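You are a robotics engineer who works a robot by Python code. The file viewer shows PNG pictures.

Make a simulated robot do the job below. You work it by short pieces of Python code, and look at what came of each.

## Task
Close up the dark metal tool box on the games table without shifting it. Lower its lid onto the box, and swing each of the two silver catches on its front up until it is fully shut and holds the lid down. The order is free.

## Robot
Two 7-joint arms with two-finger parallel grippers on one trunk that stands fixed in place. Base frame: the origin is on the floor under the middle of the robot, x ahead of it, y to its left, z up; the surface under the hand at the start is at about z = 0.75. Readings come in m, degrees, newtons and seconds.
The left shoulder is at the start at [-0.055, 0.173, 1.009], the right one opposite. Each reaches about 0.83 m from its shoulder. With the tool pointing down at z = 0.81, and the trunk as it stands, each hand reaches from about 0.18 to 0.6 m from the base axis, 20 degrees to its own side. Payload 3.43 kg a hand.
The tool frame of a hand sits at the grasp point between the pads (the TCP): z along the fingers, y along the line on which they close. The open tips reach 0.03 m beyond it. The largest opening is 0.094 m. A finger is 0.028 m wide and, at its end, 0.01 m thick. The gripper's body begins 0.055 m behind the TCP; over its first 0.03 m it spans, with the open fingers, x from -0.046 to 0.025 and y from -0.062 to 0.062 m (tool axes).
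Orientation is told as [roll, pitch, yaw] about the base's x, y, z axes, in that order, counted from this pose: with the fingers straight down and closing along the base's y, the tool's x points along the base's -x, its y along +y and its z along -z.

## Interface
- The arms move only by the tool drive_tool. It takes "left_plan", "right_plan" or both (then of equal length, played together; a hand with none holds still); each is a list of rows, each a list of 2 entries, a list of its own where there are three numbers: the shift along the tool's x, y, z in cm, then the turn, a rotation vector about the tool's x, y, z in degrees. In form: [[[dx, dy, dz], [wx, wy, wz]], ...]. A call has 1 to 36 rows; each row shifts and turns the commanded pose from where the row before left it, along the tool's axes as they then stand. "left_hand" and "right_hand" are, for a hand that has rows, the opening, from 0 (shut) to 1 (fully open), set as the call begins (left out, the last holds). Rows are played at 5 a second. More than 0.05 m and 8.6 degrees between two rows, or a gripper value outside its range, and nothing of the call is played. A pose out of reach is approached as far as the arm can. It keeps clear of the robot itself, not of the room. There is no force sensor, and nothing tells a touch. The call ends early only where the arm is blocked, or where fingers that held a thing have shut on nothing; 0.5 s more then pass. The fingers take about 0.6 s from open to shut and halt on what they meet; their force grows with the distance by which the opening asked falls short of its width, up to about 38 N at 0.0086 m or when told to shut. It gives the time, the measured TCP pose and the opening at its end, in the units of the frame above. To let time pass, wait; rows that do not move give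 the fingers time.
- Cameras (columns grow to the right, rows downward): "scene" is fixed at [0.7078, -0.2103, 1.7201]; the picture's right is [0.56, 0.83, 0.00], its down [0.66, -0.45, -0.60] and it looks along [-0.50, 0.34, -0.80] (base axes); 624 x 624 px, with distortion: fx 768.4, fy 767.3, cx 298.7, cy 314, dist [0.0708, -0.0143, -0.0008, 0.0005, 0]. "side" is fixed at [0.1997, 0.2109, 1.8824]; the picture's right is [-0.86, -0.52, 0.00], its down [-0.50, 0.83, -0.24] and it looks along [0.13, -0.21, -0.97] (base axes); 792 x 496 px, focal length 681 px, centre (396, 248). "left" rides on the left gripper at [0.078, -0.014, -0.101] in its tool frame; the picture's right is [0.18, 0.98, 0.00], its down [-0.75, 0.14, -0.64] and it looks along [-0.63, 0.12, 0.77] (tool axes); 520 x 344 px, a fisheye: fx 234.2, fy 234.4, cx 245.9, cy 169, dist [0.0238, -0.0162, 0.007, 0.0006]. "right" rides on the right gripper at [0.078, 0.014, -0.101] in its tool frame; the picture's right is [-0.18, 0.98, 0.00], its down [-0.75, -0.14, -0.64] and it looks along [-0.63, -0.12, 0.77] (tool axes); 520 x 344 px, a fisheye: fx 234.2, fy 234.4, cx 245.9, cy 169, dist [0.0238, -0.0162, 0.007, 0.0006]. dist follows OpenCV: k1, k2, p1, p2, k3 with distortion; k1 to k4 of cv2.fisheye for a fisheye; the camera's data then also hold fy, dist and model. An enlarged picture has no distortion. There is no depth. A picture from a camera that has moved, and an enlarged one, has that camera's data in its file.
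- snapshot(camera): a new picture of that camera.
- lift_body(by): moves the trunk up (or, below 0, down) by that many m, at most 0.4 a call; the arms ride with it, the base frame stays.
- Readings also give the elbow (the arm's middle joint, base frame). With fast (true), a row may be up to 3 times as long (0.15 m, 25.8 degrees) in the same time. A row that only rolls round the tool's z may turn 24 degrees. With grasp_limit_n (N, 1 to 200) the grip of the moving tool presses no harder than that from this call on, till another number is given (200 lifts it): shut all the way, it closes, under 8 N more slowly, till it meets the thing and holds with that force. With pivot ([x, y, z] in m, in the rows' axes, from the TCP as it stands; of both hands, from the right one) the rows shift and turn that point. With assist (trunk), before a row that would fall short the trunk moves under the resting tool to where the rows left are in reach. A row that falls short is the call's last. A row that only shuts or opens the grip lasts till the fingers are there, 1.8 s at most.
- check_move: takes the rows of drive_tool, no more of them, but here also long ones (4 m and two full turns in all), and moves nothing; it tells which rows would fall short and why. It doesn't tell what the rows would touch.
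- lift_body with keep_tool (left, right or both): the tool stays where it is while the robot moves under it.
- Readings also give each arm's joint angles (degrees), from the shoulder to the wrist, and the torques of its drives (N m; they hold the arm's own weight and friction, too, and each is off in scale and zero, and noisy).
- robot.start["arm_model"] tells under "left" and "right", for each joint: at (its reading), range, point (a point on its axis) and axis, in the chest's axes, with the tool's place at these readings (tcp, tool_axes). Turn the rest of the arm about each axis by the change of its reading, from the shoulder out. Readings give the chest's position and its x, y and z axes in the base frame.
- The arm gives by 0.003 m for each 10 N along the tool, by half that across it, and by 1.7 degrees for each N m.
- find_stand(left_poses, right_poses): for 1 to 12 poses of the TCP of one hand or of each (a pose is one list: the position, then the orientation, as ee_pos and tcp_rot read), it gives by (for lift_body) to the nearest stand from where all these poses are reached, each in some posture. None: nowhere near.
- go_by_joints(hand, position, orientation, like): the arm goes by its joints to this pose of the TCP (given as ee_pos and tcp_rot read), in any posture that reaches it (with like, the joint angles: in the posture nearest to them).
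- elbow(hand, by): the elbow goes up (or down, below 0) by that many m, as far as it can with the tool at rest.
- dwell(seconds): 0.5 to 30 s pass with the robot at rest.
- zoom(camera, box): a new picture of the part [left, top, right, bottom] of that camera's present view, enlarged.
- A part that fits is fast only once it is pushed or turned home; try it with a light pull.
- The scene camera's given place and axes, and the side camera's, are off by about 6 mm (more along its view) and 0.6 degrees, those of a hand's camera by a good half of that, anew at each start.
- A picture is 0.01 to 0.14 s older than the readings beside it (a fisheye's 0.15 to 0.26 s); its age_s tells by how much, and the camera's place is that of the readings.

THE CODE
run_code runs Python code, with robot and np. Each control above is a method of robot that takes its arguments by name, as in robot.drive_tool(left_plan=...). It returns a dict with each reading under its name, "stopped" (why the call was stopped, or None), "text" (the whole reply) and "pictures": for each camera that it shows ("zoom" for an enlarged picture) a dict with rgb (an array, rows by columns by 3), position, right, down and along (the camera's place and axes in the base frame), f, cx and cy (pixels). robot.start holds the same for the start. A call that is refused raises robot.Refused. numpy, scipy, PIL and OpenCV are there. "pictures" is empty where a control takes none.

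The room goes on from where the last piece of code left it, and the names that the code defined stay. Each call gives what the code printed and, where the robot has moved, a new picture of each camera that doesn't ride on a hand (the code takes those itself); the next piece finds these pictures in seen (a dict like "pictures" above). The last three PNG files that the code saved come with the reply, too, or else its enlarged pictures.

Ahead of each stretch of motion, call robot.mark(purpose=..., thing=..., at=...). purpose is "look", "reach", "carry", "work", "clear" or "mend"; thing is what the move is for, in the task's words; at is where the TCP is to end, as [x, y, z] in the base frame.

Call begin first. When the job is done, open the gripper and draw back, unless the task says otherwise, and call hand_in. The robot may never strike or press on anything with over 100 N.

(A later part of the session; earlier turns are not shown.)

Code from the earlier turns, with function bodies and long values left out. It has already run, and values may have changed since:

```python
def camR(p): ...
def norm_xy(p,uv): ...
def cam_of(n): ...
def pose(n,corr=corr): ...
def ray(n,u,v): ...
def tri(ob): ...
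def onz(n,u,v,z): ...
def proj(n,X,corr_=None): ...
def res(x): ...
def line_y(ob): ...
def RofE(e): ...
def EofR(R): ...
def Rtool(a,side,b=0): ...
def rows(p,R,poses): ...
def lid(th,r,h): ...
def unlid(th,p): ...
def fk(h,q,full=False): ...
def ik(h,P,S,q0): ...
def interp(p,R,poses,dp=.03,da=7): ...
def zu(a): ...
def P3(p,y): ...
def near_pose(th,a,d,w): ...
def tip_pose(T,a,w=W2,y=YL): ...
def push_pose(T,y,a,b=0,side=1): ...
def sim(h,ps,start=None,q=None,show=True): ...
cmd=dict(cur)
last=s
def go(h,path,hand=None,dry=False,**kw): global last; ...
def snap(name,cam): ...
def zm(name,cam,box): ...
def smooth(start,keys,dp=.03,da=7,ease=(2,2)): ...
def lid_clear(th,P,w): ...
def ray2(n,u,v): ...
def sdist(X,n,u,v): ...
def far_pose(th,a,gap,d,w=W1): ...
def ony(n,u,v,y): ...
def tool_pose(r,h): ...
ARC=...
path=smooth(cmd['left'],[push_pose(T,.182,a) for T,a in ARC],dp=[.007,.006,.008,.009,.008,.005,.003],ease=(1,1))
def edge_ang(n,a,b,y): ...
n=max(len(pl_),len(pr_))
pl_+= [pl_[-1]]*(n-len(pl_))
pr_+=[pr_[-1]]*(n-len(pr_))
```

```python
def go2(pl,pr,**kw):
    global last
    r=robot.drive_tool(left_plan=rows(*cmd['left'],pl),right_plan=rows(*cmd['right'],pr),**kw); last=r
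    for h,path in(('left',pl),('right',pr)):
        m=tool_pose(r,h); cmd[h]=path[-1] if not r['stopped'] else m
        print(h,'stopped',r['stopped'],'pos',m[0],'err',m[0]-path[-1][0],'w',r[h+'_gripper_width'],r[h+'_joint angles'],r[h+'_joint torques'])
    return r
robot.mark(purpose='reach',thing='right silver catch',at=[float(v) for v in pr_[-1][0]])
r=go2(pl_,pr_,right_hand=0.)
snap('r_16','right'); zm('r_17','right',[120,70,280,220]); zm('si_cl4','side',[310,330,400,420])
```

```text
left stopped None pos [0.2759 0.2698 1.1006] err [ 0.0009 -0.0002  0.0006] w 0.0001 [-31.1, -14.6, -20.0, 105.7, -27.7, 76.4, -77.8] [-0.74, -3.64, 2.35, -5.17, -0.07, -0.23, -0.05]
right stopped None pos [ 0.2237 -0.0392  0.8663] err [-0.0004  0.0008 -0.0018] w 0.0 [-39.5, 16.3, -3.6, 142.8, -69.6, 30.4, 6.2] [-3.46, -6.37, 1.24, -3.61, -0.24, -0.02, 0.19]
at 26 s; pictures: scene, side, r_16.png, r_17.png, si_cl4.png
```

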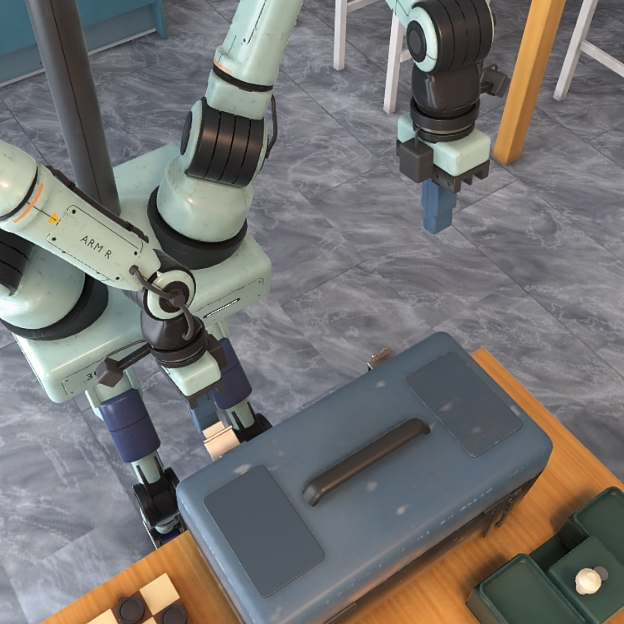

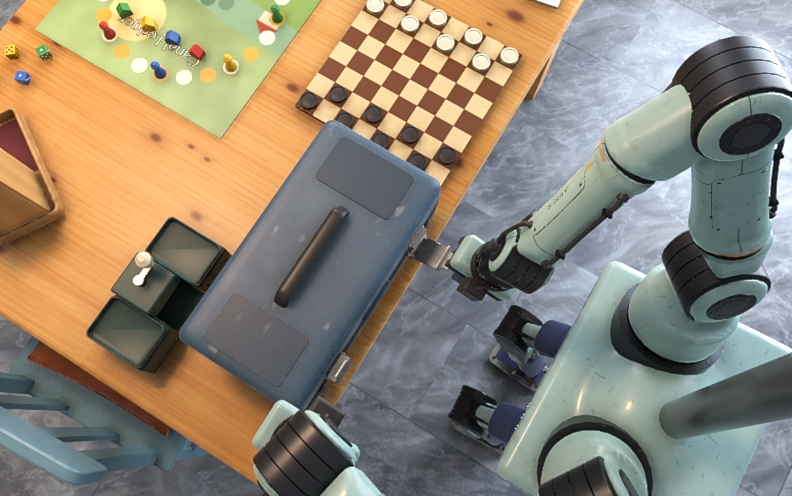

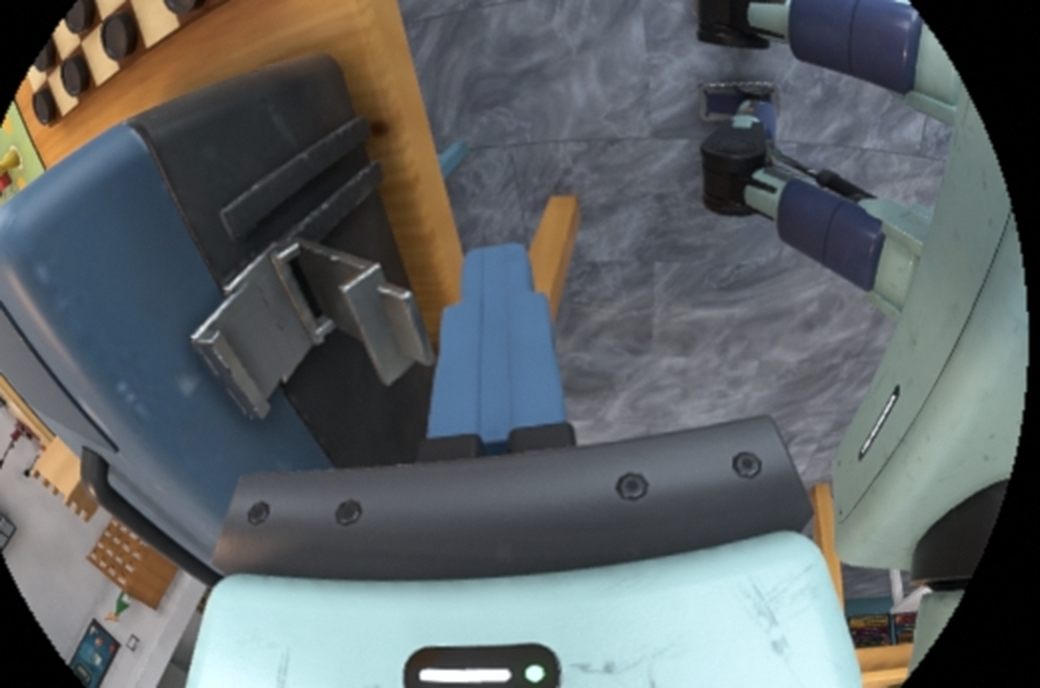

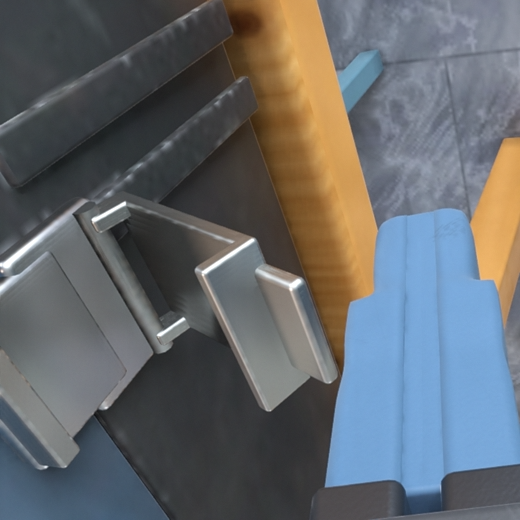

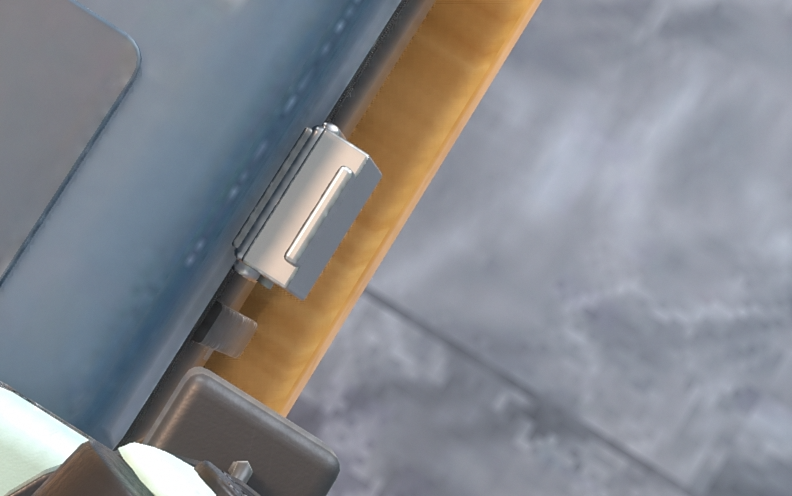

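```python
for nm,uv,y in[('tab low',(304,280),-.0535),('tab top',(290,287),-.0535),('tab far',(330,382),-.0265),('hook corner',(256,239),-.060),('hook tip',(198,272),-.060),('hook tip far',(266,410),-.020),('pin',(88,208),-.062),('pin far',(162,347),-.0185),('finger',(380,228),-.053),('finger',(373,292),-.053),('finger other',(465,215),-.053),('finger other',(479,278),-.053)]:
    print(nm,ony('r_17',*uv,y))
p,R=tool_pose(last,'right'); print(p+R@[0,-.01,.03],p+R@[0,-.01,0],p+R@[0,.01,.03],p+R@[0,.01,0])
print('left hook corner',tri([('si_cl4',369,157),('sc_cl3',270,328)]),'tab',tri([('si_cl4',347,171),('sc_cl3',300,289)]))
zm('sc_18','scene',[160,380,270,490])
print(proj('sc_18',p+R@[.014,-.01,0]),proj('sc_18',p+R@[.014,0,0]),proj('sc_18',p+R@[-.014,-.015,0]))
```

```text
tab low [ 0.2465 -0.0535  0.8666]
tab top [ 0.2484 -0.0535  0.8688]
tab far [ 0.2492 -0.0265  0.8666]
hook corner [ 0.2565 -0.06    0.8623]
hook tip [ 0.2633 -0.06    0.8732]
hook tip far [ 0.2657 -0.02    0.8703]
pin [ 0.3055 -0.062   0.851 ]
pin far [ 0.3091 -0.0185  0.8494]
finger [ 0.2374 -0.053   0.8478]
finger [ 0.2315 -0.053   0.8695]
finger other [ 0.2203 -0.053   0.8436]
finger other [ 0.213  -0.053   0.8651]
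[ 0.2415 -0.0392  0.8402] [ 0.2333 -0.0392  0.869 ] [ 0.2223 -0.0391  0.8347] [ 0.2141 -0.0392  0.8636]
left hook corner (array([0.302 , 0.1642, 0.8986]), array([0.0001, 0.0001])) tab (array([0.3036, 0.1706, 0.911 ]), array([0., 0.]))
[203.9592 223.1448] [184.3214 198.0116] [322.8207 173.858 ]
at 26 s; pictures: sc_18.png
```

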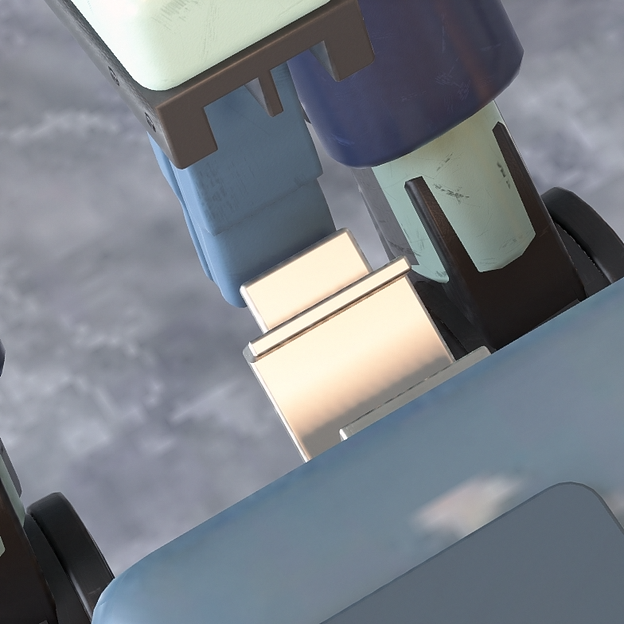

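```python
ARC2=[((.2475,.8445),74),((.2524,.8515),74),((.2578,.867),74),((.268,.881),74),((.2815,.890),74),((.291,.8922),74),((.3015,.893),74)]
path=smooth(cmd['right'],[push_pose(T,-.040,a,0,-1) for T,a in ARC2],dp=[.007,.006,.008,.009,.008,.005,.003],ease=(1,1))
robot.mark(purpose='work',thing='right silver catch',at=[float(v) for v in path[-1][0]])
r=go('right',path)
snap('r_19','right'); zm('r_20','right',[185,70,260,155]); zm('si_21','side',[300,110,450,260])
```

```text
15 rows; max 0.84 0.0
stopped None t 29.5 pos [ 0.2816 -0.0391  0.9185] err [-0.002   0.0009 -0.0006] rot err [ 0.1  0.1 -0.1] w 0.0
[-34.0, 13.3, -0.4, 129.5, -51.0, 38.4, -19.1] [-3.4, -6.97, 1.95, -5.08, -0.2, -0.23, 0.07] [-0.0851, 0.0, 1.0128]
at 30 s; pictures: scene, side, r_19.png, r_20.png, si_21.png
```

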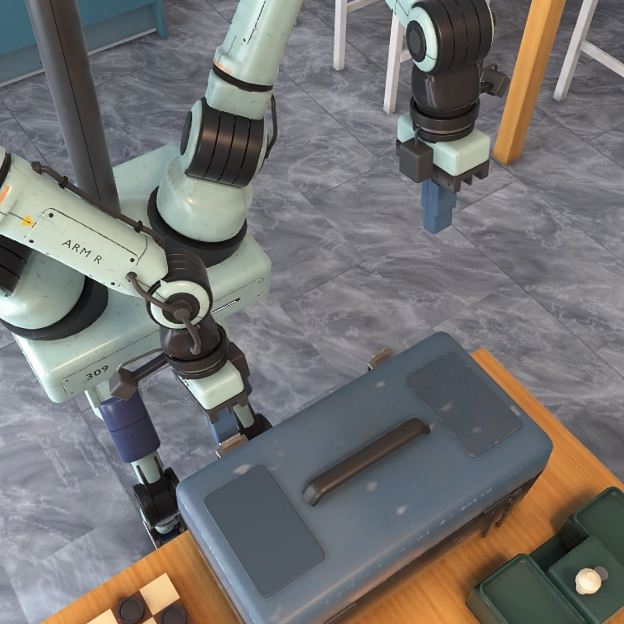

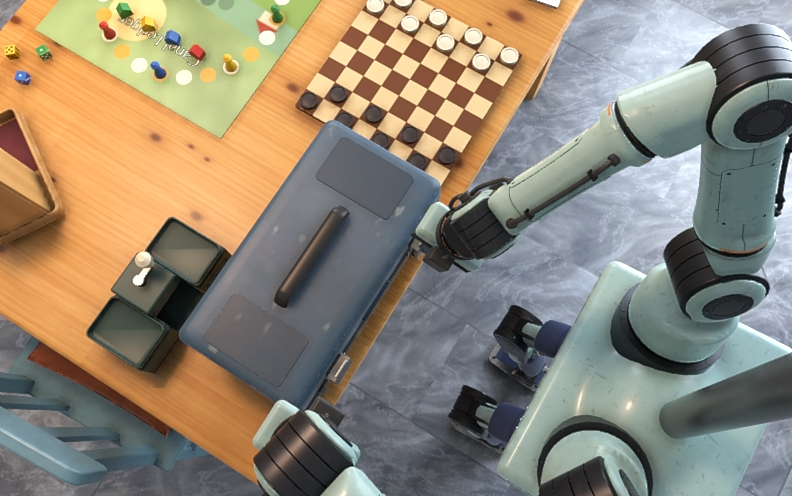

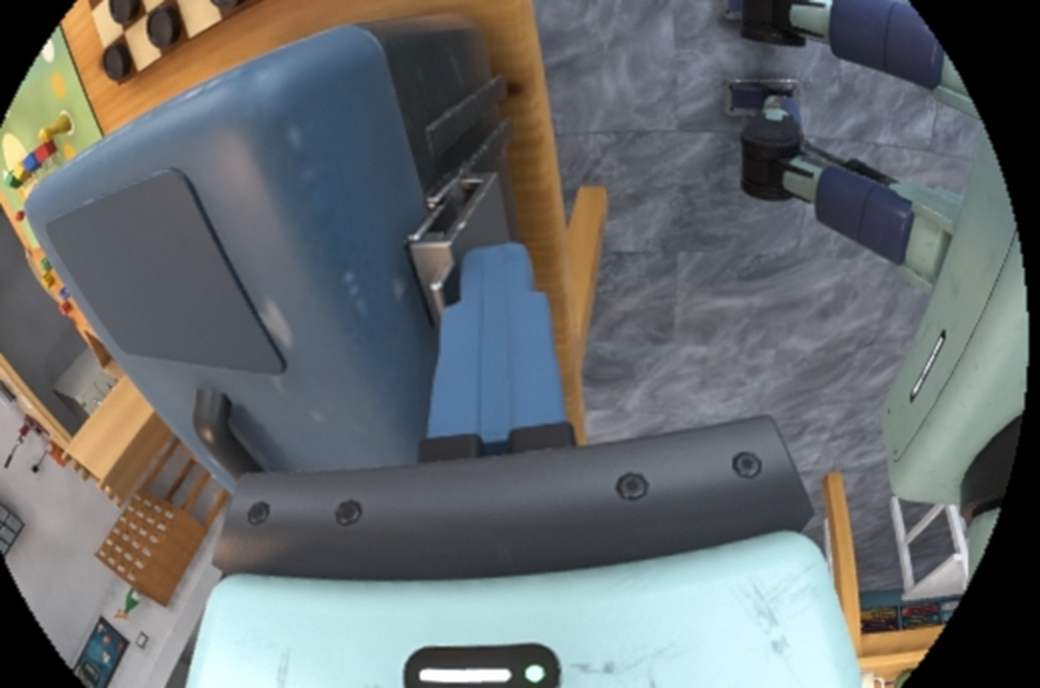

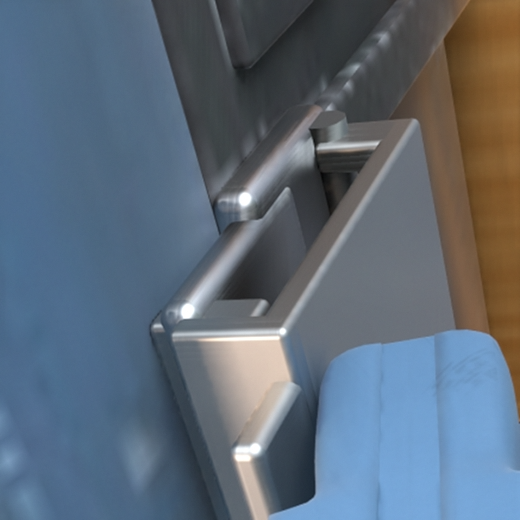

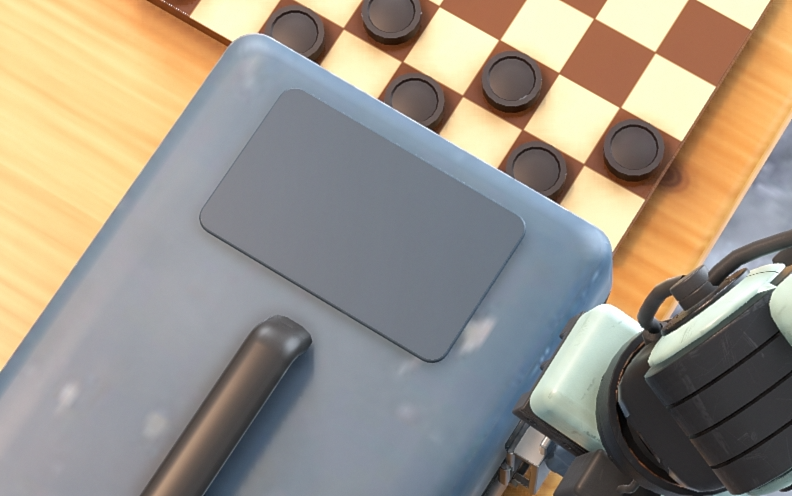

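```python
print('plate outer',edge_ang('r_20',(414,122),(283,331),-.060))
print('plate inner',edge_ang('r_20',(392,123),(268,314),-.060))
print('base',edge_ang('r_20',(315,110),(246,199),-.0625))
print('keeper',edge_ang('r_20',(255,228),(188,311),-.060))
zm('sc_22','scene',[180,390,290,500])
print('creep since',onz('si_21',434,362,.929)-onz('si_cr3',153,80,.929))
```

```text
plate outer (np.float64(-0.8), array([ 0.299 , -0.06  ,  0.8498]), array([ 0.2983, -0.06  ,  0.9024]))
plate inner (np.float64(-1.0), array([ 0.3021, -0.06  ,  0.8495]), array([ 0.3013, -0.06  ,  0.8988]))
base (np.float64(-0.8), array([ 0.3123, -0.0625,  0.8492]), array([ 0.312 , -0.0625,  0.8758]))
keeper (np.float64(1.3), array([ 0.3106, -0.06  ,  0.8782]), array([ 0.311 , -0.06  ,  0.8974]))
creep since [-0.0007 -0.0005  0.    ]
at 30 s; pictures: sc_22.png
```

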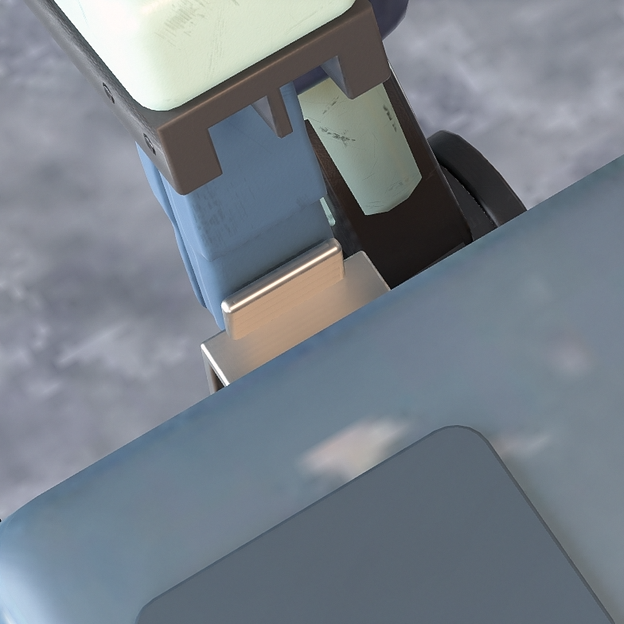

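```python
print('right hook corner',onz('sc_22',203,346,.8986),'tab',onz('sc_22',227,306,.911))
print('left hook corner',onz('sc_cl3',270,328,.8986),'tab',onz('sc_cl3',300,289,.911))
print('lid edge R',onz('sc_22',228,385,.922),onz('sc_22',389,288,.922),'lid edge L',onz('sc_cl3',298,364,.922),onz('sc_cl3',436,281,.922))
```

```text
right hook corner [ 0.3004 -0.0603  0.8986] tab [ 0.3014 -0.0537  0.911 ]
left hook corner [0.3021 0.1643 0.8986] tab [0.3036 0.1706 0.911 ]
lid edge R [ 0.3223 -0.0647  0.922 ] [ 0.3221 -0.0263  0.922 ] lid edge L [0.3246 0.153  0.922 ] [0.3244 0.1916 0.922 ]
at 30 s; pictures: none, as the robot has not moved
```

```python
pp=smooth(cmd['right'],[(np.array([.264,-.041,.935]),Rtool(75,-1)),(np.array([.260,-.062,.99]),Rtool(77,-1)),(np.array([.275,-.13,1.10]),Rtool(82,-1))],dp=[.010,.02,.022],ease=(1,3))
i=next(k for k,(p,R) in enumerate(pp) if p[2]>.985)+1
robot.mark(purpose='clear',thing='tool box',at=[float(v) for v in pp[-1][0]])
r=go('right',pp[:i])
if r and not r['stopped']:
    r=go2([cmd['left']]*len(pp[i:]),pp[i:],left_hand=1.,right_hand=1.)
zm('si_f1','side',[385,205,475,295]); zm('si_f2','side',[310,330,400,420]); zm('sc_f','scene',[160,300,460,520])
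```

```text
6 rows; max 1.97 0.63
stopped None t 31.3 pos [ 0.2581 -0.0596  0.9851] err [-0.0019  0.0003 -0.0002] rot err [ 0.    0.28 -0.  ] w 0.0
[-34.0, 2.3, 2.8, 127.1, -37.4, 51.0, -32.9] [-2.82, -5.81, 1.94, -5.47, -0.11, -0.03, 0.1] [-0.085, 0.0001, 1.0128]
left stopped None pos [0.2759 0.2697 1.1005] err [ 0.0009 -0.0003  0.0005] w 0.0937 [-31.1, -14.5, -20.0, 105.7, -27.7, 76.4, -77.9] [-0.75, -3.52, 2.36, -5.29, -0.12, -0.23, -0.05]
right stopped None pos [ 0.273  -0.1304  1.0986] err [-0.002  -0.0004 -0.0014] w 0.0937 [-31.2, -6.1, 0.0, 108.3, -26.2, 75.2, -55.5] [-2.64, -4.08, 2.45, -5.83, -0.21, -0.08, 0.18]
at 34 s; pictures: scene, side, si_f1.png, si_f2.png, sc_f.png
```

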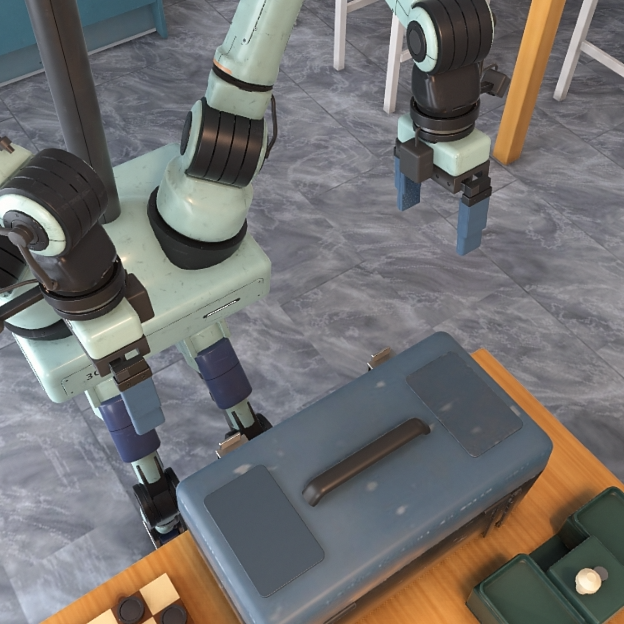

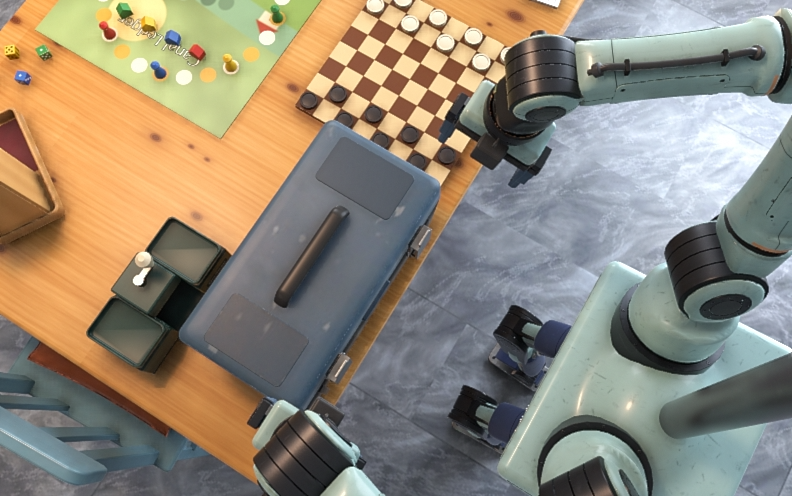

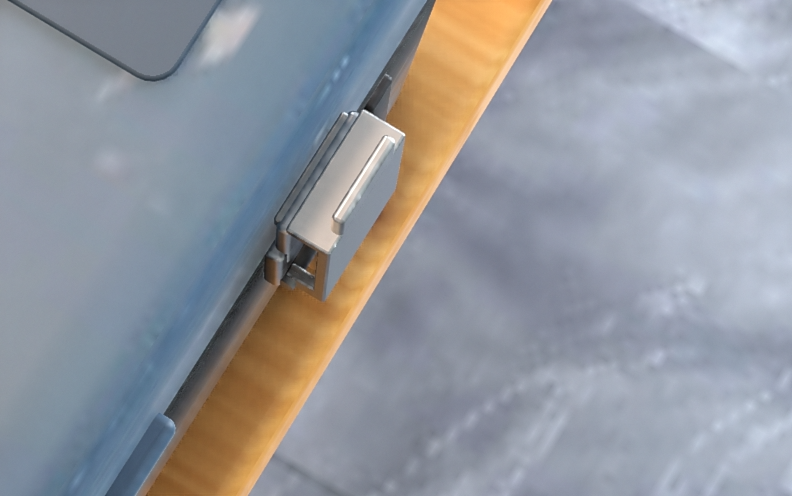

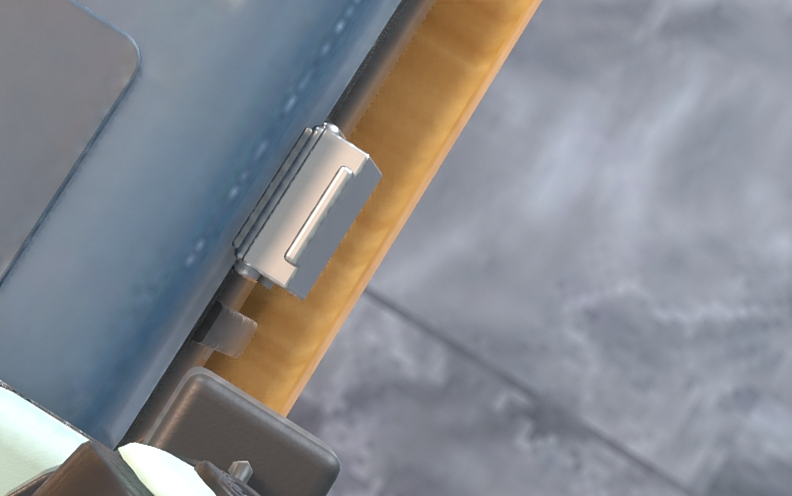

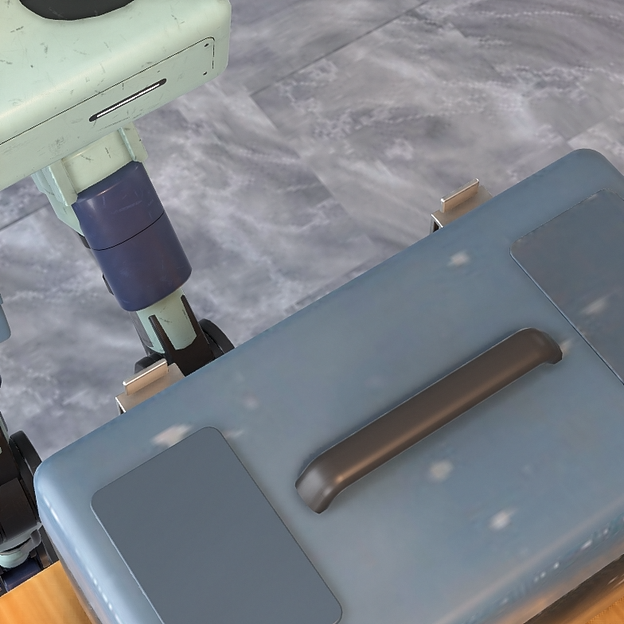

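Request:
hand_in()

```text
Handed in.
```

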